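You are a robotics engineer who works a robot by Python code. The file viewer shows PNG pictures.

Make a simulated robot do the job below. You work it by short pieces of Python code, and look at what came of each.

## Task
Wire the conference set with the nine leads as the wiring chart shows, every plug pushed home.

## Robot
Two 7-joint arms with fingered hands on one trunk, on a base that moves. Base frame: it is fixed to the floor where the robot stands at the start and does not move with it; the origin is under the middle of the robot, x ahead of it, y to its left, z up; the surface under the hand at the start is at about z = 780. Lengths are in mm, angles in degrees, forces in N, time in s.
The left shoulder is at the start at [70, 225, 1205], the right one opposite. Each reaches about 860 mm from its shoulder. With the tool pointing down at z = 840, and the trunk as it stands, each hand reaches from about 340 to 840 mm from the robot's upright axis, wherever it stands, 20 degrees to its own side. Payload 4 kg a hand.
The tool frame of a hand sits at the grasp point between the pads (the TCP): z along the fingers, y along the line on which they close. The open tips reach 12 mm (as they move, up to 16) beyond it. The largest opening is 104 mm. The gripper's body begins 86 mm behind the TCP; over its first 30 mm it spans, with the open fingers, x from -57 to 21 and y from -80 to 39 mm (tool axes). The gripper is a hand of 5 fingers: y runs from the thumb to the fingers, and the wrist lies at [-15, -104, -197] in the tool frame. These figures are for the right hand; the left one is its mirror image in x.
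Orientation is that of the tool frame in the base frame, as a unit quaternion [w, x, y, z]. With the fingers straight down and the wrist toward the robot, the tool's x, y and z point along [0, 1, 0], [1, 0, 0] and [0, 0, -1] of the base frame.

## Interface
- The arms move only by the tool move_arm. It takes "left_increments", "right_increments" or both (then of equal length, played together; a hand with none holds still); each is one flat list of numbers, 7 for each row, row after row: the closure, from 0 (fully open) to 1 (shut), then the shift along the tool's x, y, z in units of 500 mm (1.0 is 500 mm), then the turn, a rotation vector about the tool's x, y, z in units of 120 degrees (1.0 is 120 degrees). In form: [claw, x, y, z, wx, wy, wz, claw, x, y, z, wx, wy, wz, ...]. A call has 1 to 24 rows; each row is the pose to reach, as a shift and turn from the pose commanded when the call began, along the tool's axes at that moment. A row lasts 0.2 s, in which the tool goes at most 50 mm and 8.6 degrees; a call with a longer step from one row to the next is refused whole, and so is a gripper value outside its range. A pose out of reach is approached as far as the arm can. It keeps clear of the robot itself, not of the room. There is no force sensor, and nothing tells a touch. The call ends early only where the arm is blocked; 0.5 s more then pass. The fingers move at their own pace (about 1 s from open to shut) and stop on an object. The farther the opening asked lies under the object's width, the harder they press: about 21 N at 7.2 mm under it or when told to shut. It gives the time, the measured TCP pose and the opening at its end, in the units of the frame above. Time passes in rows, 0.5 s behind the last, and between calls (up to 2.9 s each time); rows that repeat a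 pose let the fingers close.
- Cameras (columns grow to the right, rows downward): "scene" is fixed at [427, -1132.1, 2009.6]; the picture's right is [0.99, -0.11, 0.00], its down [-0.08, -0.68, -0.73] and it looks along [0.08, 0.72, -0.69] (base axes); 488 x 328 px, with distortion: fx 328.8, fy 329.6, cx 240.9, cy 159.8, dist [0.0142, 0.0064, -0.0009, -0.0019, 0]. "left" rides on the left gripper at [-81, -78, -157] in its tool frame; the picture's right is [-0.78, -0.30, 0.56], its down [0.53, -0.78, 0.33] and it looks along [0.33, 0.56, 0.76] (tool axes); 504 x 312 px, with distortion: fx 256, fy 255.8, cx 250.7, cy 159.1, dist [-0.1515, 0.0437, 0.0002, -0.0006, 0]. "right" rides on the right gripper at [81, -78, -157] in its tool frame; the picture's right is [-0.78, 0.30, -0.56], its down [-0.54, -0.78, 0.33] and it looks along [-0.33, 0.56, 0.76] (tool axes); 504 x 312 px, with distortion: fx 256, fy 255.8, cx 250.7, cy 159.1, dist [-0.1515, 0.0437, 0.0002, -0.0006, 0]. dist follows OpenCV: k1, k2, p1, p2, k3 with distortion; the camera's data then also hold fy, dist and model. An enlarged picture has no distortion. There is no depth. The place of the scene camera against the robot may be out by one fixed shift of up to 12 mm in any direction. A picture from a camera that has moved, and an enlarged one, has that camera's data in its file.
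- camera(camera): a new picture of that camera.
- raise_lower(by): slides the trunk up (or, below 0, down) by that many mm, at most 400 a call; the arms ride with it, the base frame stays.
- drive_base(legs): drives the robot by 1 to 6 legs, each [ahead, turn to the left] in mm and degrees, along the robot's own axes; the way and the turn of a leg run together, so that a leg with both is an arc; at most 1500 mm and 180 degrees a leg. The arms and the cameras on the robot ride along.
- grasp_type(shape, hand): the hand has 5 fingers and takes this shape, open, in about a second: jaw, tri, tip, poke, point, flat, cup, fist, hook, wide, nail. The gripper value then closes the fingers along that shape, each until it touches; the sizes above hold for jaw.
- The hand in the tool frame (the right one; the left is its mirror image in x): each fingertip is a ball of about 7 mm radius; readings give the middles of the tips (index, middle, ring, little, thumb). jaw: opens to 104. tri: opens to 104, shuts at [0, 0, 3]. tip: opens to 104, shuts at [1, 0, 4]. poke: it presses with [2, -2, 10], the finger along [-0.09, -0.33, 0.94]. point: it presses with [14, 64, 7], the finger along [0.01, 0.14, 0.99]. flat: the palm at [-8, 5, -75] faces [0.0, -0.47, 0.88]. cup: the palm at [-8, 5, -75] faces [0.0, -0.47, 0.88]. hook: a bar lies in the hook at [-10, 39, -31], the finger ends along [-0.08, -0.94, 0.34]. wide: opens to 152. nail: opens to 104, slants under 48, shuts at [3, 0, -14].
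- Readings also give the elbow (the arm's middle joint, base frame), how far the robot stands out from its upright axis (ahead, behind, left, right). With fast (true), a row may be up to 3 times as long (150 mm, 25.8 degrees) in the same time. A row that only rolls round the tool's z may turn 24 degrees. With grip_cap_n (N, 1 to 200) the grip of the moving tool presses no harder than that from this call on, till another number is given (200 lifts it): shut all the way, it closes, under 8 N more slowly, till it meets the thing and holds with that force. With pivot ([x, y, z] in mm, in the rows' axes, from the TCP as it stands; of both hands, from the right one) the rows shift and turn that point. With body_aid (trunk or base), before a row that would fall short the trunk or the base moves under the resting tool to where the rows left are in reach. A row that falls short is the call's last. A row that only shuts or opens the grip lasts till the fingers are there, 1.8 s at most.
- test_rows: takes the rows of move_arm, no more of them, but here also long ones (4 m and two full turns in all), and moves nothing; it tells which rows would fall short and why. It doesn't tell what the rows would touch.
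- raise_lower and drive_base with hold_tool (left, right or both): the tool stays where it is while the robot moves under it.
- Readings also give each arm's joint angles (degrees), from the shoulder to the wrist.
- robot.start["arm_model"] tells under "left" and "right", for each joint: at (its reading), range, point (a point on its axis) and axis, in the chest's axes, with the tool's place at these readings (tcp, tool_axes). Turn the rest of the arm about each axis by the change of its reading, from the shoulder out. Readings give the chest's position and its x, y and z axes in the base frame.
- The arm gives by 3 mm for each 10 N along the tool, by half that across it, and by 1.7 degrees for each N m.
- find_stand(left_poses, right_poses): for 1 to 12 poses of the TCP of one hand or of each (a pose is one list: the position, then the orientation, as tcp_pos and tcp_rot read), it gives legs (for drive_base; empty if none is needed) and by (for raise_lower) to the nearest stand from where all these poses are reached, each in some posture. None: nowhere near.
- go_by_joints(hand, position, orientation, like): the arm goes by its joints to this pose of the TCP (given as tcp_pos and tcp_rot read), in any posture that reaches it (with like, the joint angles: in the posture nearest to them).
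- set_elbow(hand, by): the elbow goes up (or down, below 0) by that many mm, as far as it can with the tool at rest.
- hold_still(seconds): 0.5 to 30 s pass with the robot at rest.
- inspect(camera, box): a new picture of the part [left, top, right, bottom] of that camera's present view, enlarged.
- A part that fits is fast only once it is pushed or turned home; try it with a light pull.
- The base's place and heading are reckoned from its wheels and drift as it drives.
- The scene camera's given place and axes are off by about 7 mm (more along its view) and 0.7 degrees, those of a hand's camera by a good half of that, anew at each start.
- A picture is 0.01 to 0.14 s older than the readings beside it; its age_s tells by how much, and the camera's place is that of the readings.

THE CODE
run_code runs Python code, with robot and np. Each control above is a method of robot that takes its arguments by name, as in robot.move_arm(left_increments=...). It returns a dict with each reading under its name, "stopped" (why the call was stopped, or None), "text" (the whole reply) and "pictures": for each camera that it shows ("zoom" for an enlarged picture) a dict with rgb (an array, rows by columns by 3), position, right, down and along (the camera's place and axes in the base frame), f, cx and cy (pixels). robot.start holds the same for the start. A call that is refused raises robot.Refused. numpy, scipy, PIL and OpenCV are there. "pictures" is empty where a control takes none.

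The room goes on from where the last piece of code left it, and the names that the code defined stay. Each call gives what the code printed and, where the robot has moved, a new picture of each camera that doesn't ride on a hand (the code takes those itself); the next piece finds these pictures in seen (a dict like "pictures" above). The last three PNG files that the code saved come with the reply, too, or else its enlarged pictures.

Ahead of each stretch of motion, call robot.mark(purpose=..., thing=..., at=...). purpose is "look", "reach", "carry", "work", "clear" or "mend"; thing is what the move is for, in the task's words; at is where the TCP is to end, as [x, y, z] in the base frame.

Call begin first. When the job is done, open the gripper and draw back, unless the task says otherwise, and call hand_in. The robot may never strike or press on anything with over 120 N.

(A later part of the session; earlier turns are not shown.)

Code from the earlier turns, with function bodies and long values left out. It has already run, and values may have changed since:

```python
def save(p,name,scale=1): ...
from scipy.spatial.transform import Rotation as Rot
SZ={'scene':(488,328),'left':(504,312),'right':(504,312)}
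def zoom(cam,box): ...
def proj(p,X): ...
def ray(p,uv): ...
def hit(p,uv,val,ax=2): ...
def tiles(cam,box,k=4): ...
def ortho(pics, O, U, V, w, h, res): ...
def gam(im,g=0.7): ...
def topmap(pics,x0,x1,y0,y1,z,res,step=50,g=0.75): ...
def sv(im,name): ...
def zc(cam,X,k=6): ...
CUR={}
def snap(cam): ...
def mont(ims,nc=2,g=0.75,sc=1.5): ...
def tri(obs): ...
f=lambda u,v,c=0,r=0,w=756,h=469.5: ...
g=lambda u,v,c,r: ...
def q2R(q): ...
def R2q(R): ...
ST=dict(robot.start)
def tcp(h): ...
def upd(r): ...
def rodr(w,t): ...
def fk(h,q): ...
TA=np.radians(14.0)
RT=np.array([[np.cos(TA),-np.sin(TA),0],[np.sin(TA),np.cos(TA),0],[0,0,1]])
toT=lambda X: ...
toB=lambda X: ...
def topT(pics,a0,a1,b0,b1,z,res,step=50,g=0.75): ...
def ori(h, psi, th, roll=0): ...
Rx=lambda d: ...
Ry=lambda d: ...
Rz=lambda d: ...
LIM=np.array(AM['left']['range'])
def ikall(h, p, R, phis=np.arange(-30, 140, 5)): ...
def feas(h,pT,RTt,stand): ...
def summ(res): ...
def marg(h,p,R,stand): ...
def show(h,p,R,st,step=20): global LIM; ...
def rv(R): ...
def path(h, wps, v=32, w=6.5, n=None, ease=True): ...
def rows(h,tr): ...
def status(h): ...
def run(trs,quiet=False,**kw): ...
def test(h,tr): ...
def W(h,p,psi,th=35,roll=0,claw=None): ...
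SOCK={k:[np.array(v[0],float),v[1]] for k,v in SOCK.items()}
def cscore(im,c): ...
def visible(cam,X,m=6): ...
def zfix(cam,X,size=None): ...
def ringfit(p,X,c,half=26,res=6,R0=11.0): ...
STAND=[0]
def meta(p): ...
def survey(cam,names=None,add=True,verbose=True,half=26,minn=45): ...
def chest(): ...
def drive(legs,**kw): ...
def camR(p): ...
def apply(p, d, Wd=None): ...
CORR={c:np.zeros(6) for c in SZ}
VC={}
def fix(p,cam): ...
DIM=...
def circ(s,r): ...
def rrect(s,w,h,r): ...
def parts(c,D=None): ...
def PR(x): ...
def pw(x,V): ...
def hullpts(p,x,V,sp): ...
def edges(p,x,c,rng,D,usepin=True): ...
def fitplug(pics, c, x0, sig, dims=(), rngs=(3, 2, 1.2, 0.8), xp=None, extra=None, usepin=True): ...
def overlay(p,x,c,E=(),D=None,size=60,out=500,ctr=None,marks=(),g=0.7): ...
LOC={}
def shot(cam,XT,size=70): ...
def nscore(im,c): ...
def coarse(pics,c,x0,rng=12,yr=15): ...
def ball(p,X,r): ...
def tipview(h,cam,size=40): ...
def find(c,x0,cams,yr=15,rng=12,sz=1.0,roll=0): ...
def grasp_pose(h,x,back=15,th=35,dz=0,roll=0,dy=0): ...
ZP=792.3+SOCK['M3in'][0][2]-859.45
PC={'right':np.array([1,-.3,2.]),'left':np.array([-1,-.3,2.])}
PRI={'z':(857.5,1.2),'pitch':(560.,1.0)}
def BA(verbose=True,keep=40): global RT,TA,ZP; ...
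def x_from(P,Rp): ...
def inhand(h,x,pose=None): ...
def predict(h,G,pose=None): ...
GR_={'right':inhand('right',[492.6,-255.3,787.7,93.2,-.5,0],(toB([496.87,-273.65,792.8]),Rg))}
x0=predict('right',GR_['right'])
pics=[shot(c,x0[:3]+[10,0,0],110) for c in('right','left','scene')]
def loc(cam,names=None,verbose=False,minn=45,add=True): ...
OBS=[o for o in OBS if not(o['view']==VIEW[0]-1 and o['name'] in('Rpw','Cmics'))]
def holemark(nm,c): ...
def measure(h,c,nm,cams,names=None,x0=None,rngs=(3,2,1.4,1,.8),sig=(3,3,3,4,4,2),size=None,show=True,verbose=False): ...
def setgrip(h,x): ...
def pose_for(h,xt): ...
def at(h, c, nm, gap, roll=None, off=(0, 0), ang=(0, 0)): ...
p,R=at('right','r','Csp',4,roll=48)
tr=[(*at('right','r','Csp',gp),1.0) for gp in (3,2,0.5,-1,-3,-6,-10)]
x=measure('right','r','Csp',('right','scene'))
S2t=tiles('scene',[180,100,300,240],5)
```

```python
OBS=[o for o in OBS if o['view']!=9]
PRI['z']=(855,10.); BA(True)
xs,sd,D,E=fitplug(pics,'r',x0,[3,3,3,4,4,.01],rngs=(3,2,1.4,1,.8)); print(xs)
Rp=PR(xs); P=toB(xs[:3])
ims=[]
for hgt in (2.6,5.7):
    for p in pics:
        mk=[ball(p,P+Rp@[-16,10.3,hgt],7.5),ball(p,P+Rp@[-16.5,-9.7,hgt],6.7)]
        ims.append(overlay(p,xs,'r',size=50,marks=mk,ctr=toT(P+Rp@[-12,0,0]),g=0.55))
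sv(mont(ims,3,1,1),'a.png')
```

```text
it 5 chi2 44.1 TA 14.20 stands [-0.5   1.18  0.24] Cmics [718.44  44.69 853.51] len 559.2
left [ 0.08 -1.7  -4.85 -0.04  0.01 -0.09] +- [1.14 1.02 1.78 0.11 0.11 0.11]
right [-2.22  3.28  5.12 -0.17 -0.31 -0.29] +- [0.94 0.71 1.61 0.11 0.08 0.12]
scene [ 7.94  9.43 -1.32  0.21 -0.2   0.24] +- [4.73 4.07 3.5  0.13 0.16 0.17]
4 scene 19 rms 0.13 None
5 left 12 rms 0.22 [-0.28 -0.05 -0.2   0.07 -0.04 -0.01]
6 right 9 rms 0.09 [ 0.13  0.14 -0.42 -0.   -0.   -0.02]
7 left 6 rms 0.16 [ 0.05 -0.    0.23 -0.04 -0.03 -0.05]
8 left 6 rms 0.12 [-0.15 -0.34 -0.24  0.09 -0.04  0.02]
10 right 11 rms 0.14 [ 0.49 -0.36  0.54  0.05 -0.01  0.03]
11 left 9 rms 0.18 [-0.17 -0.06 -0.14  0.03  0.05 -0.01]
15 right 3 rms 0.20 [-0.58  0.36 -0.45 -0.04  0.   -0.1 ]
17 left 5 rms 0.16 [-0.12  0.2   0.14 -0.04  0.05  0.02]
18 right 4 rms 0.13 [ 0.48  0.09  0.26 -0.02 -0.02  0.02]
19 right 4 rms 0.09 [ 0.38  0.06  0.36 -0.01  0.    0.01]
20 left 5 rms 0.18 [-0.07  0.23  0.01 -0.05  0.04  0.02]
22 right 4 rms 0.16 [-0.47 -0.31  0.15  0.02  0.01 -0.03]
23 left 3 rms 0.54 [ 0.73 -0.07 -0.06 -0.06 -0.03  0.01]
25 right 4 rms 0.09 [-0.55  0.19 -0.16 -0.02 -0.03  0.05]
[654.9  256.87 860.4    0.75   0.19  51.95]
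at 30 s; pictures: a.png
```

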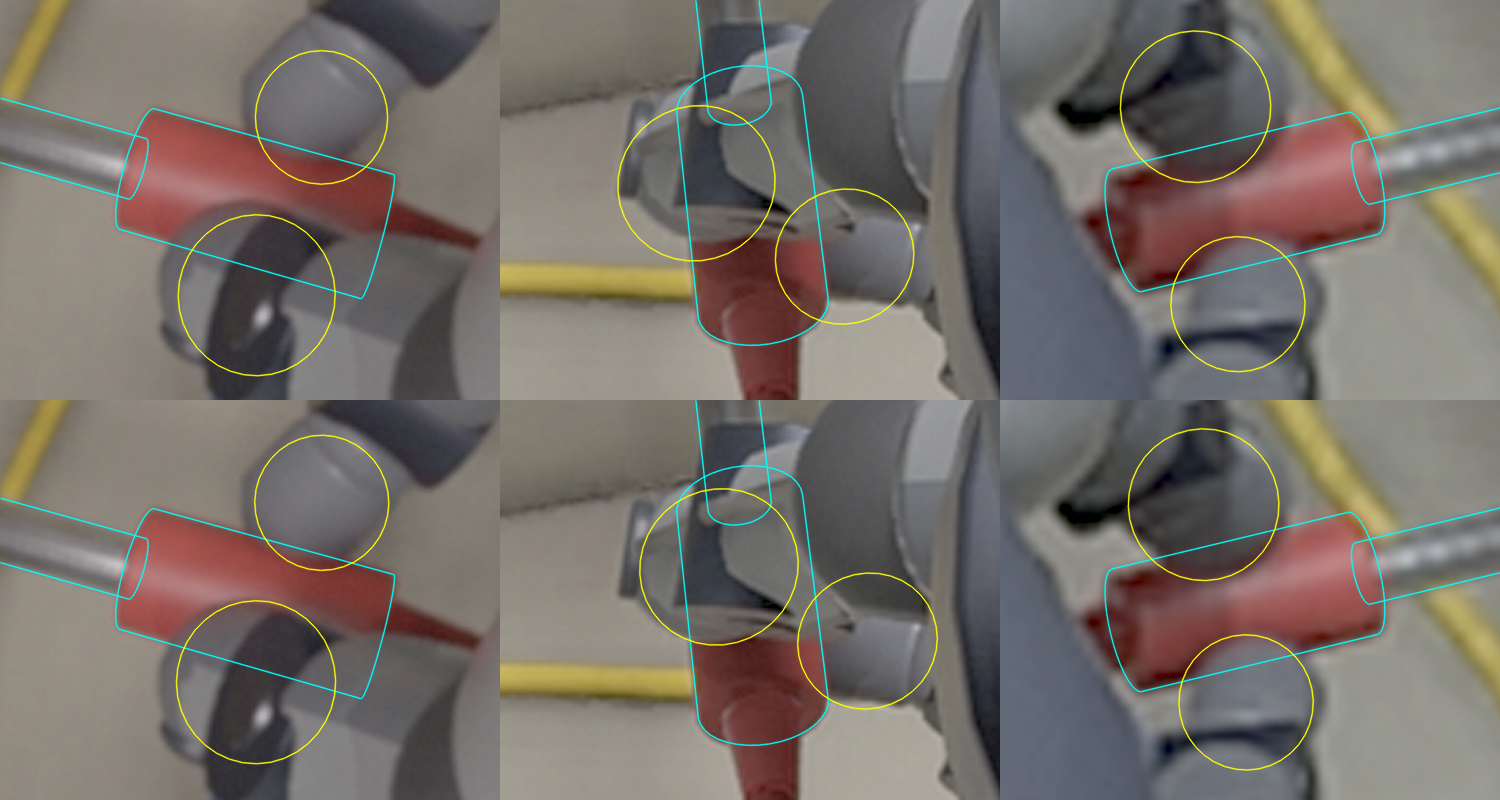

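```python
print(ZP,SOCK['Csp'][0])
o,C=chest(); print(toT(o),ST['robot x, y, heading'][2]-np.degrees(TA))
turn=-19
pk=toB([450,-250,950]); Rk=RT@ori('right',112,30); Zt=Rz(-turn)
pk1=Zt@(pk-o)+o; Rk1=Zt@Rk
tr=path('right',[W('right',(620,235,872),3,35,46,0.85),W('right',(520,90,930),70,32,25,0.75),(pk1,Rk1,0.72)])
test('right',tr)
robot.mark(purpose='mend',thing='red lead (plug slipped out; hand draws back)',at=[float(v) for v in pk])
r=run({'right':tr})
r=drive([[0,turn]])
```

```text
786.1498980285946 [718.44 254.31 853.5 ]
[26.94  5.36  0.  ] 22.5036466851805
every row is in reach
right fingertips at the last pose, as now bent (base frame): [[518.0, 34.0, 947.0], [547.0, 6.0, 995.0], [560.0, -6.0, 993.0], [569.0, -14.0, 992.0], [518.0, 26.0, 947.0]]
right t=36.2 T=[508.71 -99.6  950.4 ] meas-cmd(T)=[-1.38 -1.25  0.4 ] rot(T)=[-0.15  0.12 -0.1 ] w=31.2 q=[ 12  93 -32 122 110 -31   4] elbowT=[ 317. -478. 1214.]
None [23.2, 6.8, 17.7] [583.0, 270.0, 384.0, 623.0]
left t=38.0 T=[535.37 135.85 999.6 ] meas-cmd(T)=[0. 0. 0.] rot(T)=[0. 0. 0.] w=104.1 q=[  34   17  -22  122   27 -104   41] elbowT=[271. 334. 954.]
right t=38.0 T=[ 451.   -251.07  951.2 ] meas-cmd(T)=[0. 0. 0.] rot(T)=[0. 0. 0.] w=31.2 q=[ 12  93 -32 122 110 -31   4] elbowT=[ 146. -546. 1214.]
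at 38 s; pictures: scene
```

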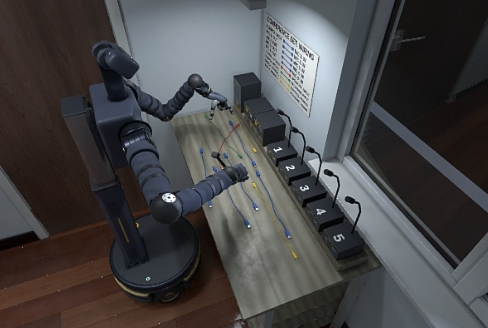

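```python
survey('left',verbose=False); survey('right',verbose=False)
OBS=[o for o in OBS if o['view']!=23]
PRI['z']=(853.6,2.); BA(True)
for c in SZ: loc(c,add=False)
xRR,ims=find('r',[454,-68,ZP,-105],['right','scene','left'])
sv(mont(ims+[CUR['left'],CUR['right']],3,1,1),'a.png')
```

```text
it 5 chi2 116.9 TA 14.11 stands [ 0.74  0.05  0.12  0.77 -0.5  -0.1 ] Cmics [718.57  43.62 853.99] len 559.4
left [ 0.14 -1.18 -6.4  -0.05 -0.07 -0.11] +- [0.97 0.98 1.41 0.11 0.1  0.1 ]
right [-1.7   3.2   4.32 -0.22 -0.32 -0.29] +- [0.81 0.64 1.25 0.09 0.08 0.11]
scene [ 7.9  11.52 -2.92  0.25 -0.17  0.31] +- [4.82 3.96 3.32 0.13 0.17 0.18]
4 scene 19 rms 0.14 None
5 left 12 rms 0.30 [-0.33  0.1   0.    0.06 -0.03 -0.  ]
6 right 9 rms 0.48 [-0.04  0.08 -0.35  0.02 -0.04 -0.05]
7 left 6 rms 1.00 [ 0.25  0.01  0.29 -0.06  0.01 -0.03]
8 left 6 rms 0.87 [ 0.07 -0.34 -0.11  0.07 -0.    0.03]
10 right 11 rms 0.17 [ 0.34 -0.3   0.33  0.06 -0.03  0.03]
11 left 9 rms 0.20 [ 0.14 -0.17 -0.03  0.03  0.04 -0.02]
15 right 3 rms 0.26 [-0.72  0.43 -0.61 -0.03 -0.01 -0.09]
17 left 5 rms 0.10 [ 0.17  0.09  0.19 -0.05  0.04  0.01]
18 right 4 rms 0.13 [ 0.49  0.07  0.26 -0.03 -0.01  0.01]
19 right 4 rms 0.09 [ 0.39  0.04  0.36 -0.02  0.    0.  ]
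20 left 5 rms 0.14 [ 0.22  0.12  0.06 -0.05  0.04  0.02]
22 right 4 rms 0.17 [-0.46 -0.36  0.16  0.01  0.01 -0.04]
25 right 4 rms 0.08 [-0.57  0.14 -0.15 -0.04 -0.03  0.04]
27 left 9 rms 0.40 [-0.51  0.13 -0.75 -0.01 -0.11 -0.02]
28 right 8 rms 0.46 [0.47 0.08 0.23 0.01 0.06 0.05]
plug [ 456.74  -71.84  786.6  -102.88   -0.12    0.  ] +- [0.03 0.07 0.13 0.09 0.37 0.01] [64, 43, 0, 2, 83, 79]
at 38 s; pictures: a.png
```

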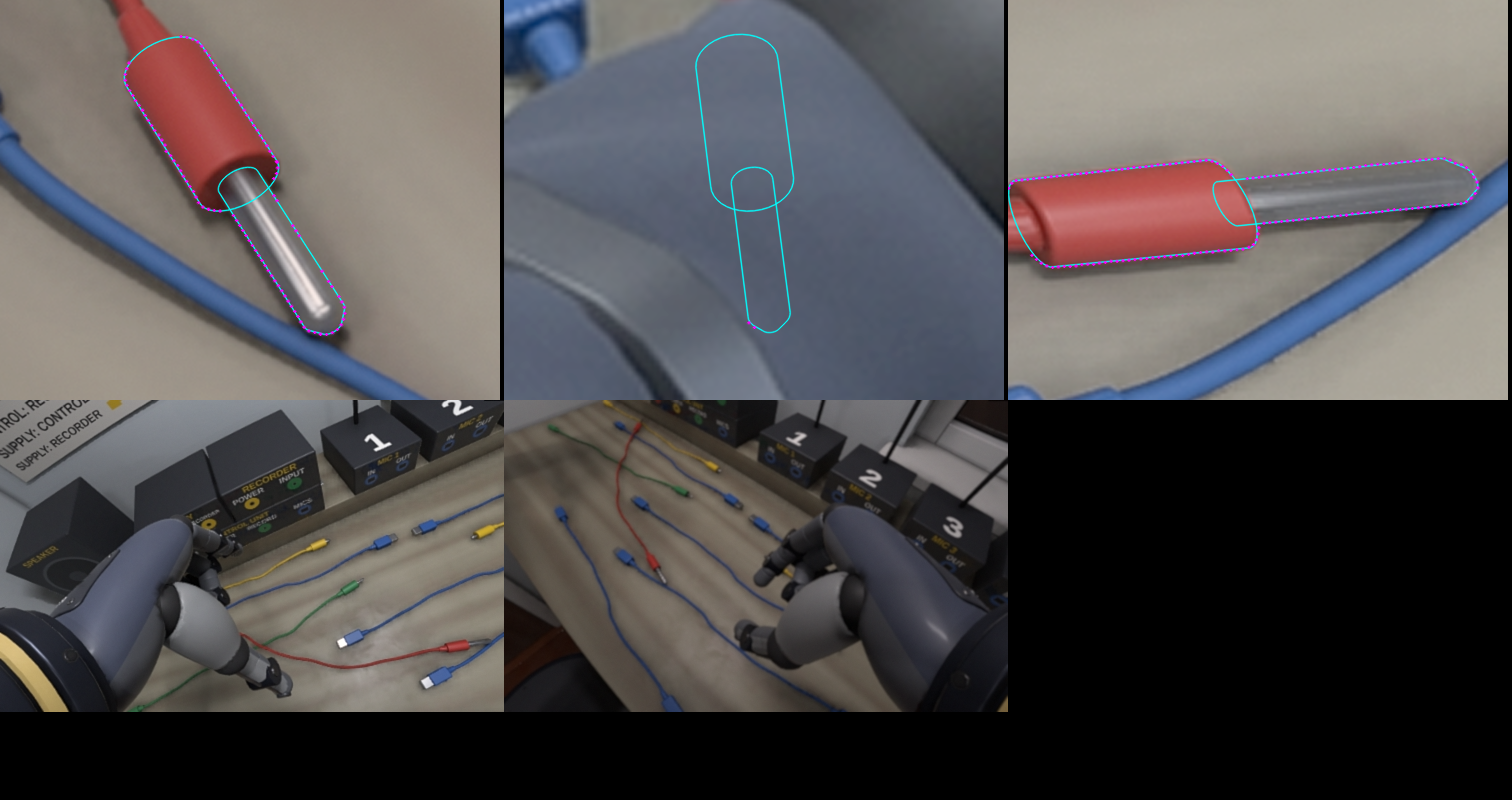

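```python
def BA(verbose=False,keep=40):
    global TA,RT,ZP
    names=list(SOCK); views=sorted({o['view'] for o in OBS if o['cam']!='scene'})
    if len(views)>keep: views=views[:10]+views[-(keep-10):]
    obs=[o for o in OBS if o['cam']=='scene' or o['view'] in views]
    stands=sorted({o['stand'] for o in obs if o['cam']!='scene'}-{STAND[0]})
    x0=[TA*180/np.pi]+[v for n in names for v in SOCK[n][0]]; iC=len(x0); cams=['left','right','scene']
    for c in cams: x0+=list(CORR[c])
    iS=len(x0); x0+=[0.]*(3*len(stands)); iV=len(x0); x0+=[0.]*(6*len(views))
    grp={}
    for o in obs: grp.setdefault(o['view'],[]).append(o)
    G=[]
    for v,os_ in grp.items():
        G.append((v,os_[0],os_[0]['p']['position'],camR(os_[0]['p']),np.array([names.index(o['name']) for o in os_]),np.array([[(o['uv'][0]-o['p']['cx'])/o['p']['f'],(o['uv'][1]-o['p']['cy'])/o['p']['f']] for o in os_]),np.array([o['p']['f'] for o in os_])))
    low=[i for i,n in enumerate(names) if n[0] in 'MC']; up=[names.index(n) for n in('Sc','Sr','Rpw','Rin')]; nob=2*len(obs)
    def res(x,det=False):
        X=x[1:iC].reshape(-1,3); XB=X@Rz(x[0]).T; r=[]; D={}
        for v,o,P0,R0_,idx,xy,f_ in G:
            c=o['cam']; d=x[iC+6*cams.index(c):][:6]; Wd=None
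            if c!='scene':
                d=d+x[iV+6*views.index(v):][:6]
                if o['stand'] in stands: Wd=x[iS+3*stands.index(o['stand']):][:3]
            an=np.linalg.norm(d[3:])+1e-12; pos=P0+R0_@d[:3]; R=R0_@rodr(d[3:]/an,np.radians(an))
            if Wd is not None: Z=Rz(Wd[2]); pos=Z@pos+[Wd[0],Wd[1],0]; R=Z@R
            Y=(XB[idx]-pos)@R; e=(Y[:,:2]/Y[:,2:]-xy)*f_[:,None]; D[v]=(c,e); r.append(e.ravel()/(0.25 if c=='scene' else 0.3))
        if det: return D
        r.append((X[:,0]-X[:,0].mean())/0.1); r.append((X[low,2]-X[low,2].mean())/0.1); r.append((X[up,2]-X[up,2].mean())/0.1)
        r.append([(X[low,2].mean()-PRI['z'][0])/PRI['z'][1],(X[names.index('M1in'),1]-X[names.index('M5in'),1]-PRI['pitch'][0])/PRI['pitch'][1]])
        r.append(x[iC:iC+12]/np.tile([3,3,3,.35,.35,.35],2)); r.append(x[iC+12:iC+18]/[12,12,12,1,1,1])
        r.append(x[iS:iV]/np.tile([8,8,1.],len(stands))); r.append(x[iV:]/np.tile([.7,.7,.7,.1,.1,.1],len(views)))
        return np.concatenate(r)
    x=np.array(x0)
    for it in range(6):
        r0=res(x); w=np.ones(len(r0))
        if it>1: w[:nob]=1/np.sqrt(1+(r0[:nob]/2)**2)
        if it<2: J0=np.stack([(res(x+1e-3*e)-r0)/1e-3 for e in np.eye(len(x))],1)
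        J=J0*w[:,None]; dx=np.linalg.lstsq(J,-r0*w,rcond=None)[0]; x=x+dx
    TA=np.radians(x[0]); RT=Rz(x[0])
    for i,n in enumerate(names): SOCK[n][0]=x[1+3*i:4+3*i].copy()
    for i,c in enumerate(cams): CORR[c]=x[iC+6*i:iC+6*i+6].copy()
    for i,v in enumerate(views): VC[v]=x[iV+6*i:iV+6*i+6].copy()
    sd=np.sqrt(np.diag(np.linalg.inv(J.T@J))); ZP=SOCK['M3in'][0][2]-67.3
    print('chi2 %.1f'%(res(x)**2).sum(),'TA %.2f'%x[0],'stands',x[iS:iV],'Cmics',SOCK['Cmics'][0],'len %.1f'%(SOCK['M1in'][0][1]-SOCK['M5in'][0][1]),'worst rms %.2f'%max(np.sqrt((e**2).mean()) for c,e in res(x,True).values()))
    for i,c in enumerate(cams): print(c,CORR[c],'+-',sd[iC+6*i:iC+6*i+6])
    if verbose:
        for v,(c,e) in res(x,True).items(): print(v,c,len(e),'rms %.2f'%np.sqrt((e**2).mean()),VC.get(v))
BA()
for c in SZ: loc(c,add=False)
xRR,ims=find('r',[457,-72,ZP,-103],['left','right'])
PC['left']=np.array([-2.5,-.3,-8.])
p,R=grasp_pose('left',xRR,back=15,th=20,dz=27,dy=2)
robot.mark(purpose='reach',thing='red lead, free plug',at=[float(v) for v in p-[0,0,25]])
r=upd(robot.grasp_type(shape='nail',hand='left'))
tr=path('left',[(p+toB([15,40,70]),R,0.76),(p,R,0.76)]); test('left',tr)
r=run({'left':tr}); print(ST['left_fingertips'])
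for c in SZ: loc(c,add=c=='left')
p0,R0_=tcp('left')
def hview(h,cam,size=70,ctr=None):
    p0,R0_=tcp(h); T=[p0+R0_@np.array(ST[h+'_fingertips'][i]) for i in(0,4)]; X=(T[0]+T[1])/2 if ctr is None else toB(ctr)
    p=shot(cam,toT(X),size); return overlay(p,[0,0,0,0,0,0],'g',size=size,ctr=toT(X),marks=[ball(p,t,7.) for t in T],g=0.55)
sv(mont([hview('left',c,90) for c in('left','right','scene')],3,1,1),'a.png')
```

```text
chi2 148.7 TA 14.03 stands [ 0.46  0.08  0.12  0.55 -0.27 -0.13] Cmics [718.47  44.57 854.  ] len 559.1 worst rms 0.60
left [ 0.04 -1.33 -6.33 -0.04 -0.08 -0.08] +- [0.8  0.78 1.28 0.08 0.07 0.09]
right [-1.91  3.1   4.3  -0.26 -0.33 -0.26] +- [0.68 0.53 1.16 0.07 0.06 0.09]
scene [ 9.08 11.19 -1.62  0.25 -0.22  0.43] +- [3.63 3.12 2.85 0.1  0.13 0.14]
plug [ 456.67  -70.95  786.65 -102.88   -0.12    0.  ] +- [0.03 0.08 0.13 0.09 0.38 0.01] [83, 78, 64, 49]
every row is in reach
left fingertips at the last pose, as now bent (base frame): [[521.0, 58.0, 804.0], [458.0, 82.0, 847.0], [455.0, 100.0, 849.0], [453.0, 112.0, 851.0], [403.0, 55.0, 804.0]]
left t=41.8 T=[463.3  -56.61 806.5 ] meas-cmd(T)=[1.13 0.61 0.53] rot(T)=[ 0.07  0.09 -0.1 ] w=25.0 q=[ 19  10 -52 107  11 -70  47] elbowT=[194. 284. 902.]
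[[-1.6, 20.3, -14.6], [8.1, -3.7, -47.9], [25.1, -7.0, -55.1], [37.1, -8.0, -61.8], [-1.9, -19.7, -14.7]]
at 42 s; pictures: scene, a.png
```

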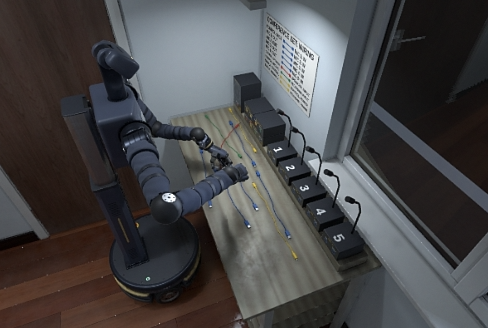

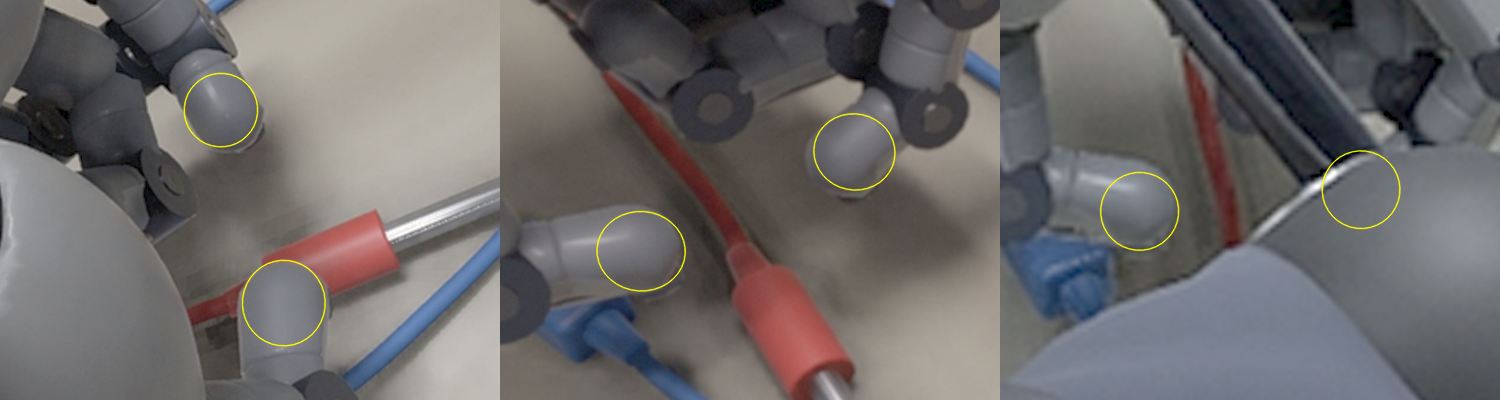

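```python
xRR,ims=find('r',xRR,['right','left'],rng=4,yr=3)
PC['left']=np.array([-1.8,.2,-14.6])
robot.mark(purpose='reach',thing='red lead, free plug',at=[float(v) for v in grasp_pose('left',xRR,15,25,3.5,0,22)[0]])
G=lambda dz,dy:(*grasp_pose('left',xRR,15,25,dz,0,dy),0.76)
tr=path('left',[G(9.5,4),G(8.5,12),G(6.5,21),G(4.5,27),G(4.0,23)],v=6,w=3,ease=False)
r=run({'left':tr}); print(ST['left_fingertips'])
for c in SZ: loc(c,add=False)
x,ims=find('r',xRR+[21,-5,0,0,0,0],['right','left'],rng=10,yr=24)
sv(mont([hview('left',c,90) for c in('left','right','scene')]+ims,3,1,1),'a.png')
```

```text
plug [ 456.59  -71.39  787.54 -102.83   -0.11   -0.  ] +- [0.04 0.07 0.12 0.11 0.37 0.01] [63, 52, 53, 68]
left t=43.9 T=[482.14 -65.76 777.5 ] meas-cmd(T)=[1.   0.5  0.15] rot(T)=[-0.01  0.23  0.16] w=25.2 q=[ 18  10 -50  99  15 -60  46] elbowT=[194. 278. 897.]
[[-1.6, 20.3, -14.6], [8.2, -4.2, -46.4], [25.1, -7.0, -55.1], [36.5, -8.3, -60.4], [-2.5, -20.9, -14.3]]
plug [474.52 -74.48 785.97 -94.44  -0.77  -0.  ] +- [0.07 0.09 0.18 0.2  0.51 0.01] [53, 56, 51, 67]
at 45 s; pictures: scene, a.png
```

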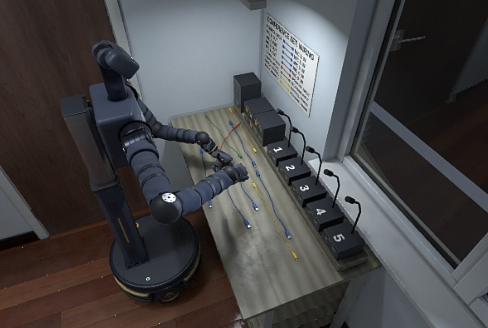

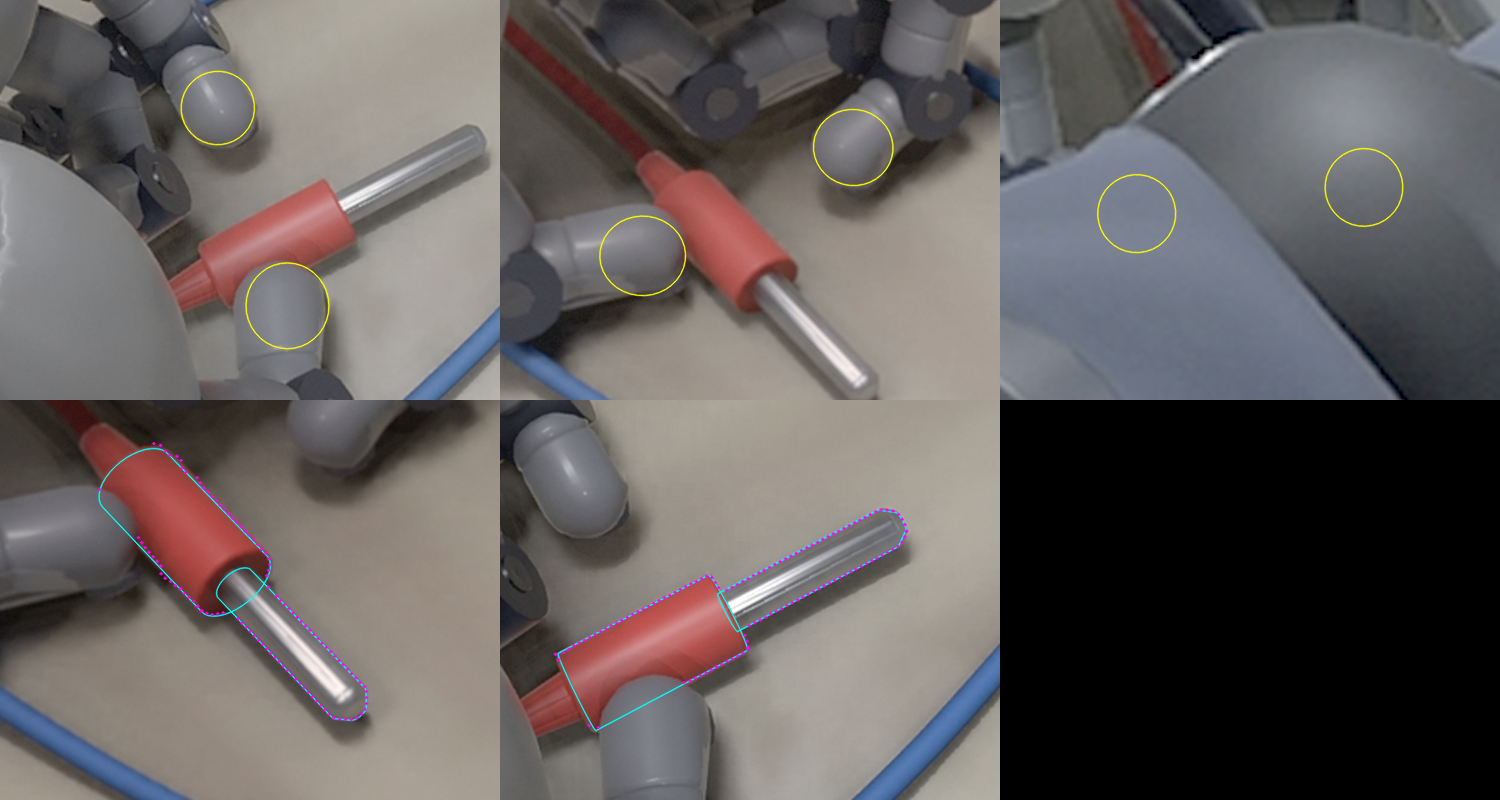

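```python
xRR=x
p,R=grasp_pose('left',xRR,15,25,0.3)
r=run({'left':path('left',[(p+[0,0,3],R,0.76),(p,R,0.76)],v=5,w=4,ease=False)}); print(ST['left_fingertips'])
for c in SZ: loc(c,add=False)
ims=[hview('left',c,70) for c in('left','right')]
r=run({'left':[(p,R,1.0)]},grip_cap_n=8); print(ST['left_fingertips'])
for c in SZ: loc(c,add=False)
x,im2=find('r',xRR,['right','left'],rng=5,yr=9,sz=3)
def tips_in_plug(h,x):
    p0,R0_=tcp(h); return np.array([PR(x).T@(p0+R0_@np.array(ST[h+'_fingertips'][i])-toB(x[:3])) for i in(0,4)])
print(tips_in_plug('left',x))
sv(mont(ims+im2[:1]+[hview('left',c,70) for c in('left','right')]+im2[1:],3,1,1),'a.png')
```

```text
left t=45.5 T=[475.47 -63.16 774.8 ] meas-cmd(T)=[0.34 0.87 1.15] rot(T)=[-0.09  0.39 -0.04] w=25.2 q=[ 14   8 -49 101   5 -62  53] elbowT=[171. 265. 888.]
[[-1.6, 20.3, -14.6], [8.2, -4.2, -46.4], [25.1, -7.0, -55.1], [36.5, -8.3, -60.4], [-2.0, -20.5, -14.5]]
left t=46.4 T=[475.33 -63.33 774.8 ] meas-cmd(T)=[0.2  0.7  1.15] rot(T)=[-0.03  0.27 -0.18] w=9.6 q=[ 14   8 -49 101   5 -62  53] elbowT=[171. 265. 888.]
[[-1.7, 9.7, -13.0], [8.2, -4.2, -46.4], [25.1, -7.0, -55.1], [36.5, -8.3, -60.4], [-2.8, -14.0, -15.5]]
plug [472.99 -74.97 786.06 -95.75   0.32   0.  ] +- [0.08 0.09 0.21 0.22 0.59 0.01] [46, 55, 54, 70]
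[[-15.97  10.83   1.28]
 [-15.55 -12.85   4.12]]
at 46 s; pictures: scene, a.png
```

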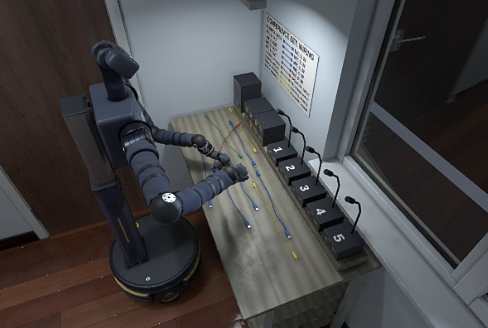

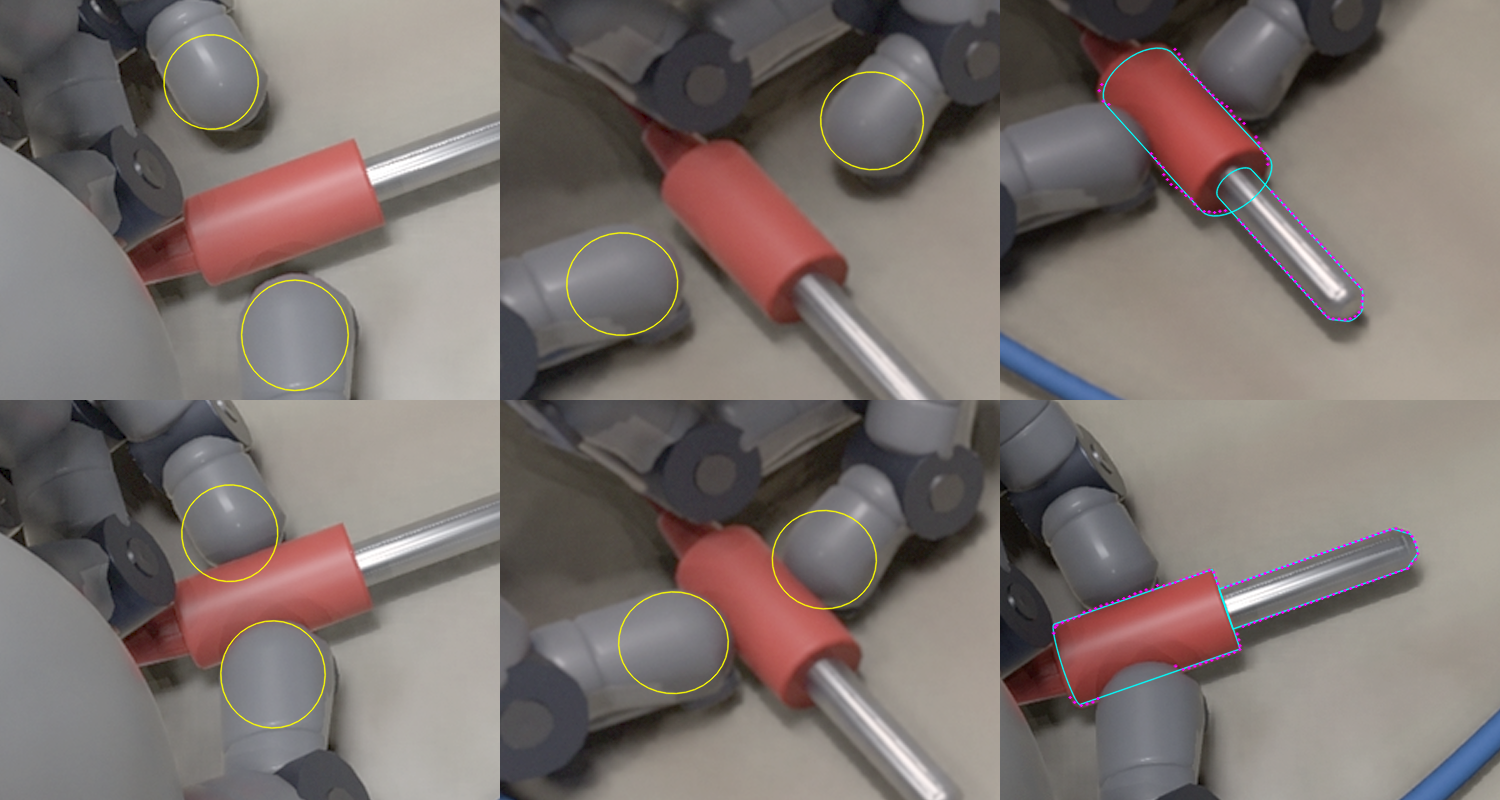

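```python
setgrip('left',x)
robot.mark(purpose='carry',thing='red lead to SPEAKER: INPUT',at=[float(v) for v in toB([660,403,850])])
r=run({'left':[(p,R,1.0),(p+[0,0,6],R,1.0),(p+[0,0,16],R,1.0),(p+[0,0,30],R,1.0)]},grip_cap_n=200); print(ST['left_fingertips'])
def held(h,c,cams,x0=None,sig=(3,3,3,5,5,3),rngs=(3,2,1.4,1,.8),add=False):
    for cam in cams: loc(cam,add=add)
    x0=predict(h,GR_[h]) if x0 is None else x0; sig=list(sig)
    if c!='b': sig[5]=.01
    pics=[shot(cam,x0[:3],75 if c=='r' else 55) for cam in cams if visible(cam,toB(x0[:3]))]
    x,sd,D,E=fitplug(pics,c,x0,sig,rngs=rngs); print('plug',x,'+-',sd,[len(e['I']) for p,e in E],'moved',x-x0); print('tips in plug',tips_in_plug(h,x).ravel())
    return x,[overlay(p,x,c,E,size=75 if c=='r' else 60) for p in pics]
x,ims=held('left','r',('left','right'))
sv(mont(ims+[hview('left','right',50)],3,1,1),'a.png')
```

```text
left t=47.7 T=[475.91 -64.3  804.1 ] meas-cmd(T)=[ 0.78 -0.27  0.45] rot(T)=[-0.03  0.27 -0.18] w=7.3 q=[ 15   7 -49 105   6 -67  54] elbowT=[181. 266. 894.]
[[-4.4, 10.0, -14.1], [9.3, -4.2, -57.8], [24.9, -6.1, -64.2], [35.6, -7.4, -69.4], [-3.0, -12.5, -15.7]]
plug [472.52 -74.61 817.77 -97.22  -0.23   0.  ] +- [0.06 0.07 0.13 0.15 0.35 0.01] [51, 70, 52, 50] moved [-0.47  0.36  1.71 -1.47 -0.55 -0.  ]
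tips in plug [-13.1   12.04   0.86 -14.03 -10.53   1.82]
at 48 s; pictures: scene, a.png
```

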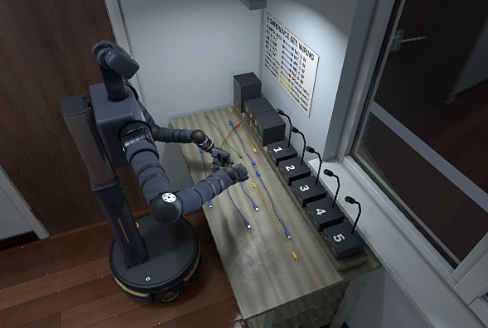

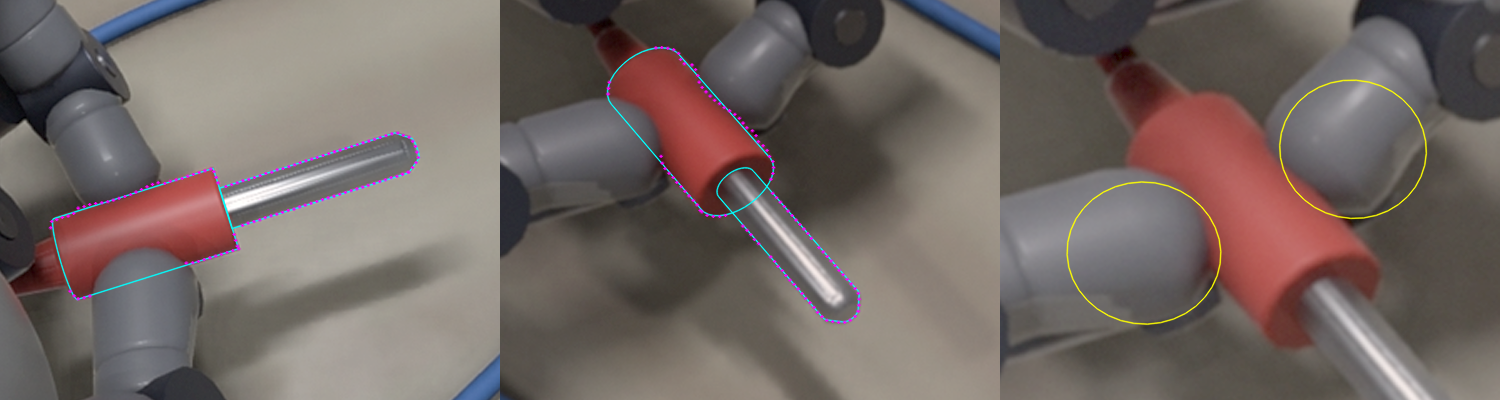

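```python
setgrip('left',x)
def simik(h,tr,show=False):
    C=np.array(ST['chest axes']).T; o=np.array(ST['chest position']); q=np.array(ST[h+'_joint angles'],float); out=[]
    for p,R,c in tr:
        pc_=C.T@(p-o); Rc_=C.T@R
        for it in range(12):
            pf,Rf,pts,axs=fk(h,q); e=np.r_[(pc_-pf)/300,Rot.from_matrix(Rc_@Rf.T).as_rotvec()]
            J=np.vstack([np.cross(axs,pf-pts).T/300,axs.T]); Jp=J.T@np.linalg.inv(J@J.T+1e-4*np.eye(6))
            m=np.minimum(q-LIM[:,0],LIM[:,1]-q); gq=np.where(m<12,(12-m)*np.sign(LIM.mean(1)-q),0)*0.3
            dq=np.degrees(Jp@e)+(np.eye(7)-Jp@J)@gq; q=q+dq*min(1,8/np.abs(dq).max())
        E=toT(C@pts[3]+o); Wr=toT(C@pts[5]+o); out.append(np.r_[q,E,Wr])
        if show: print(np.round(toT(p)),np.round(q).astype(int),np.round(E),np.round(Wr))
    out=np.array(out); print(h,'q min',out[:,:7].min(0).round(),'max',out[:,:7].max(0).round(),'elbow b max %.0f z min %.0f'%(out[:,8].max(),out[:,9].min()),'end',out[-1,:10].round())
    return out
def atp(h,c,nm,gap,roll=None,**k): return (*at(h,c,nm,gap,roll,**k),1.0)
wp1=[W('left',(482,-90,950),-90,42),W('left',(495,-112,1130),-82,68),W('left',(500,-112,1250),-75,85)]
wp2=[W('left',(505,-45,1205),-68,78),W('left',(515,70,1085),-52,58),W('left',(530,185,960),-30,38,-12),W('left',(585,245,880),-10,28,-30),atp('left','r','Csp',25,-35)]
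tr=path('left',wp1+wp2); simik('left',tr,True); test('left',tr)
simik('left',path('left',wp1+wp2+[atp('left','r','Csp',-32,-35)]));
```

```text
[476. -66. 815.] [ 15   7 -48 106   6 -68  54] [181. 263. 893.] [378.  42. 985.]
[476. -71. 839.] [ 16   6 -47 109   7 -70  55] [184. 259. 893.] [ 378.   44. 1004.]
[478. -77. 870.] [ 16   5 -45 112   9 -72  57] [188. 253. 894.] [ 378.   47. 1027.]
[479. -82. 901.] [ 17   4 -44 114  11 -74  58] [194. 246. 896.] [ 378.   49. 1051.]
[481. -87. 932.] [ 18   2 -42 117  12 -76  60] [200. 237. 898.] [ 378.   52. 1073.]
[483. -92. 962.] [ 19   0 -40 119  13 -77  61] [206. 227. 900.] [ 377.   54. 1094.]
[485. -97. 993.] [ 20  -2 -39 120  13 -78  64] [211. 216. 902.] [ 375.   57. 1113.]
[ 487. -102. 1024.] [ 21  -4 -37 122  13 -79  66] [216. 203. 906.] [ 373.   58. 1131.]
[ 490. -106. 1055.] [ 22  -7 -36 123  13 -79  68] [222. 190. 910.] [ 371.   59. 1149.]
[ 492. -110. 1086.] [ 23  -9 -35 124  13 -80  70] [227. 175. 915.] [ 369.   59. 1166.]
[ 494. -112. 1117.] [ 25 -11 -34 125  13 -80  74] [236. 165. 922.] [ 366.   60. 1183.]
[ 496. -112. 1151.] [ 28 -12 -34 126  12 -80  79] [250. 161. 931.] [ 363.   60. 1202.]
[ 498. -112. 1192.] [ 33 -13 -34 126  11 -81  85] [273. 159. 947.] [ 358.   59. 1228.]
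[ 499. -112. 1229.] [ 37 -13 -34 126  10 -81  92] [294. 159. 963.] [ 354.   56. 1250.]
[ 500. -112. 1249.] [ 39 -12 -36 126   7 -78  98] [301. 162. 968.] [ 349.   53. 1255.]
[ 501. -101. 1244.] [ 39 -11 -36 128   5 -81  99] [301. 169. 967.] [ 343.   57. 1253.]
[ 503.  -70. 1223.] [ 37  -7 -35 132   6 -83  98] [294. 192. 956.] [ 338.   80. 1242.]
[ 505.  -41. 1201.] [ 35  -3 -33 135   6 -85  97] [285. 214. 946.] [ 334.  100. 1230.]
[ 507.  -18. 1181.] [ 33  -1 -33 136   5 -88  96] [278. 230. 940.] [ 330.  112. 1223.]
[ 509.    4. 1158.] [ 32   2 -32 138   4 -90  96] [270. 245. 934.] [ 327.  122. 1214.]
[ 511.   25. 1135.] [ 30   5 -32 139   3 -92  95] [259. 260. 929.] [ 325.  130. 1203.]
[ 513.   46. 1111.] [ 28   8 -32 139   1 -94  94] [248. 276. 924.] [ 324.  137. 1191.]
[ 515.   67. 1088.] [ 26  10 -32 140  -1 -94  94] [236. 290. 920.] [ 325.  143. 1178.]
[ 517.   89. 1065.] [ 24  12 -30 139  -1 -97  95] [226. 298. 916.] [ 329.  151. 1170.]
[ 519.  111. 1042.] [ 22  13 -29 138  -1 -99  95] [217. 305. 914.] [ 336.  160. 1161.]
[ 521.  133. 1018.] [  21   14  -27  136   -1 -101   96] [208. 312. 912.] [ 345.  169. 1151.]
[524. 154. 995.] [  19   15  -25  134   -1 -102   97] [202. 317. 910.] [ 356.  177. 1141.]
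[528. 174. 972.] [  19   16  -23  131   -1 -104   97] [198. 321. 910.] [ 370.  185. 1131.]
[533. 193. 951.] [  18   16  -21  128    0 -105   98] [195. 322. 909.] [ 386.  197. 1120.]
[543. 211. 930.] [  18   15  -17  123    3 -104  100] [193. 320. 908.] [ 407.  215. 1108.]
[557. 227. 911.] [  19   14  -14  117    5 -103  101] [199. 316. 909.] [ 432.  233. 1096.]
[574. 239. 892.] [  21   13  -11  111    7 -103  102] [210. 310. 912.] [ 461.  248. 1084.]
[591. 247. 874.] [  23   11  -10  104    7 -102  104] [223. 302. 916.] [ 488.  258. 1072.]
[617. 250. 858.] [  26    9   -9   95    6 -100  107] [241. 292. 923.] [ 518.  260. 1059.]
[640. 249. 847.] [ 30   7  -9  88   5 -97 109] [259. 282. 932.] [ 546.  258. 1050.]
[653. 247. 842.] [ 32   6  -8  83   4 -96 110] [270. 277. 938.] [ 560.  257. 1045.]
left q min [  15.  -13.  -48.   83.   -1. -105.   54.] max [ 39.  16.  -8. 140.  13. -68. 110.] elbow b max 322 z min 893 end [ 32.   6.  -8.  83.   4. -96. 110. 270. 277. 938.]
every row is in reach
left fingertips at the last pose, as now bent (base frame): [[567.0, 414.0, 848.0], [537.0, 413.0, 884.0], [521.0, 407.0, 885.0], [509.0, 402.0, 886.0], [571.0, 397.0, 862.0]]
left q min [  15.  -13.  -48.   66.   -1. -105.   54.] max [ 42.  16.  -9. 140.  13. -68. 110.] elbow b max 322 z min 893 end [ 42.   5.  -9.  66.   4. -89. 110. 315. 270. 975.]
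at 48 s; pictures: scene
```

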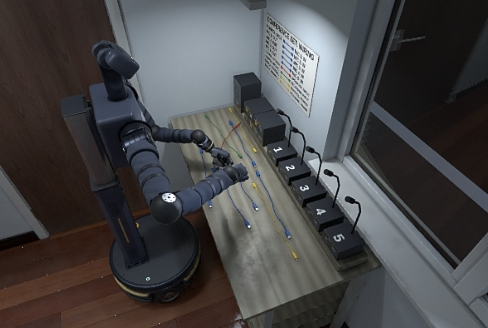

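```python
robot.mark(purpose='carry',thing='red lead to CONTROL: SPEAKER',at=[float(v) for v in wp2[-1][0]])
r=run({'left':path('left',wp1,v=24)})
snap('right'); snap('scene')
sv(mont([CUR['right'],zoom('scene',[150,70,312,230])],2,0.6,1.5),'a.png')
```

```text
left t=52.4 T=[ 501.16 -110.5  1250.1 ] meas-cmd(T)=[1.16 1.5  0.1 ] rot(T)=[-0.08  0.28  0.26] w=7.3 q=[ 59   9 -52 127  12 -73 130] elbowT=[ 369.  282. 1042.]
at 53 s; pictures: scene, a.png
```

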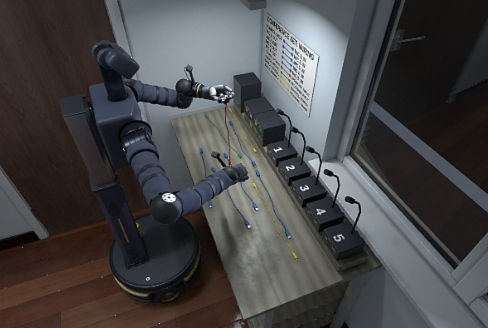

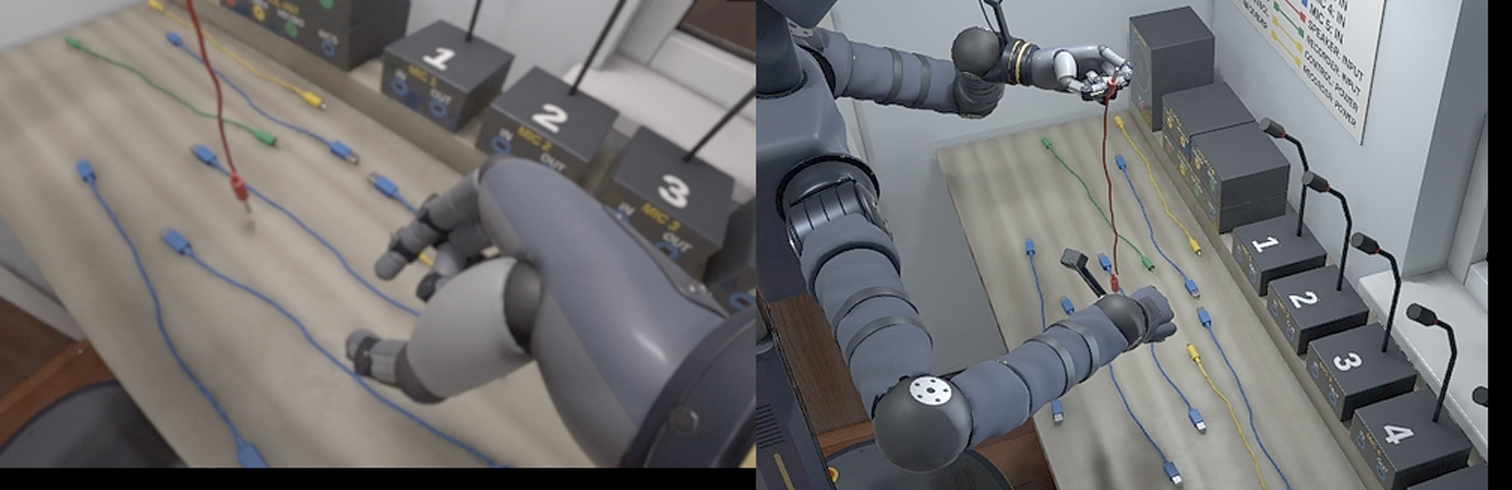

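```python
wp2=[W('left',(510,-50,1205),-62,76),W('left',(520,65,1085),-38,54),W('left',(535,170,960),-15,35,0)]
wp3=[W('left',(595,235,880),-5,27,-15),atp('left','r','Csp',22,-35)]
simik('left',path('left',wp2+wp3))
r=run({'left':path('left',wp2,v=26)})
simik('left',path('left',wp3))
snap('right'); snap('left')
sv(mont([CUR['right'],CUR['left']],2,0.6,1.5),'a.png')
```

```text
left q min [  50.    9.  -70.   82.    3. -121.  130.] max [ 58.  37. -53. 136.  42. -75. 149.] elbow b max 430 z min 1027 end [  50.   34.  -56.   82.   42.  -82.  142.  297.  416. 1035.]
left t=59.4 T=[535.6  171.67 959.6 ] meas-cmd(T)=[ 0.6   1.67 -0.4 ] rot(T)=[-0.13 -0.02  0.21] w=7.4 q=[  72   33  -89  123   28 -115  162] elbowT=[ 345.  410. 1115.]
left q min [  63.   34.  -90.   83.   30. -112.  149.] max [ 73.  41. -76. 122.  53. -74. 164.] elbow b max 446 z min 1085 end [  63.   39.  -76.   83.   53.  -74.  149.  313.  436. 1085.]
at 59 s; pictures: scene, a.png
```

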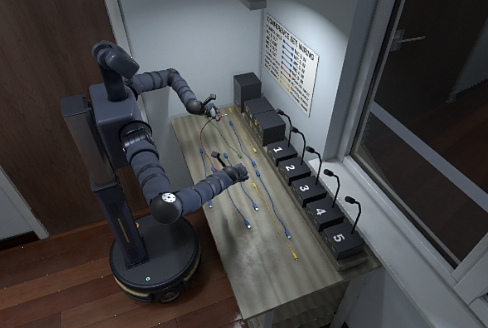

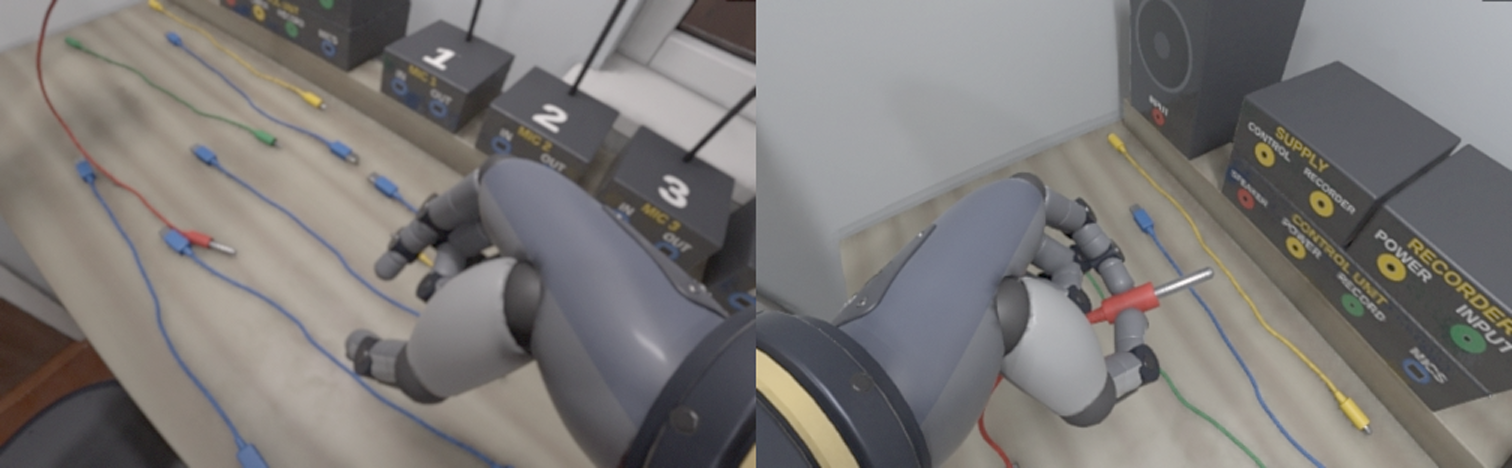

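```python
for c in SZ: loc(c,add=c=='left')
Rt=[apply(p,LOC['right']) for p in tiles('right',[0,0,330,312],3)]
sv(topT(Rt,360,640,-130,260,ZP,3,step=20),'a.png')
for nm,w in [('low',[W('left',(620,180,900),-5,28,-25)]),('high',[W('left',(600,205,1020),-8,42,-15),W('left',(650,225,1060),-5,45,-25)]),('high2',[W('left',(600,180,1020),-12,42,-10),W('left',(660,195,1075),-10,42,-15)])]:
    print(nm); simik('left',path('left',w))
    st=(*toT(chest()[0])[:2],ST['robot x, y, heading'][2]-np.degrees(TA),1204); show('left',toT(w[-1][0]),RT.T@w[-1][1],st)
```

```text
low
left q min [  66.   33.  -90.   99.   31. -113.  157.] max [ 73.  35. -77. 121.  44. -90. 164.] elbow b max 420 z min 1093 end [  66.   35.  -77.   99.   44.  -90.  157.  332.  418. 1093.]
    0 [  29   -6  -11   98  -16 -104  101] [255 204 925]
    20 [  33    8  -24   98    1 -107  117] [270 280 939]
    40 [  41   20  -40   98   18 -104  133] [290 347 977]
    60 [ 53  30 -59  98  33 -97 147] [ 312  395 1036]
    80 [ 70  35 -82  98  46 -87 159] [ 333  419 1108]
    100 [  87   34 -105   98   58  -75  169] [ 352  416 1185]
    120 [ 102   27 -127   98   67  -61  176] [ 366  387 1257]
high
left q min [  73.   34.  -90.  106.   31. -113.  160.] max [ 75.  40. -66. 122.  42. -97. 164.] elbow b max 445 z min 1126 end [  74.   40.  -66.  106.   42.  -97.  160.  326.  444. 1139.]
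    0 [  41   -5   -6  106  -19 -110  101] [313 212 971]
    20 [  45   10  -19  106   -1 -113  119] [319 295 986]
    40 [  52   24  -34  106   17 -110  136] [ 323  368 1028]
    60 [  64   35  -52  106   33 -103  151] [ 324  422 1092]
    80 [ 82  42 -76 106  46 -93 164] [ 323  451 1171]
    100 [ 102   42 -103  106   57  -80  174] [ 320  451 1255]
    120 [ 120   35 -127  106   66  -65 -178] [ 315  422 1334]
high2
left q min [  74.   33.  -90.  102.   31. -113.  154.] max [  83.   36.  -75.  122.   42. -100.  164.] elbow b max 425 z min 1127 end [  83.   34.  -75.  102.   42. -100.  154.  354.  418. 1173.]
    0 [  44  -10  -10  102  -27 -108   92] [324 187 986]
    60 [  68   28  -55  102   28 -108  141] [ 351  389 1103]
    80 [ 84  34 -77 102  43 -99 155] [ 351  418 1179]
    100 [ 102   35 -101  102   56  -86  165] [ 345  419 1261]
    120 [ 119   29 -123  102   67  -72  173] [ 335  392 1337]
at 59 s; pictures: a.png
```

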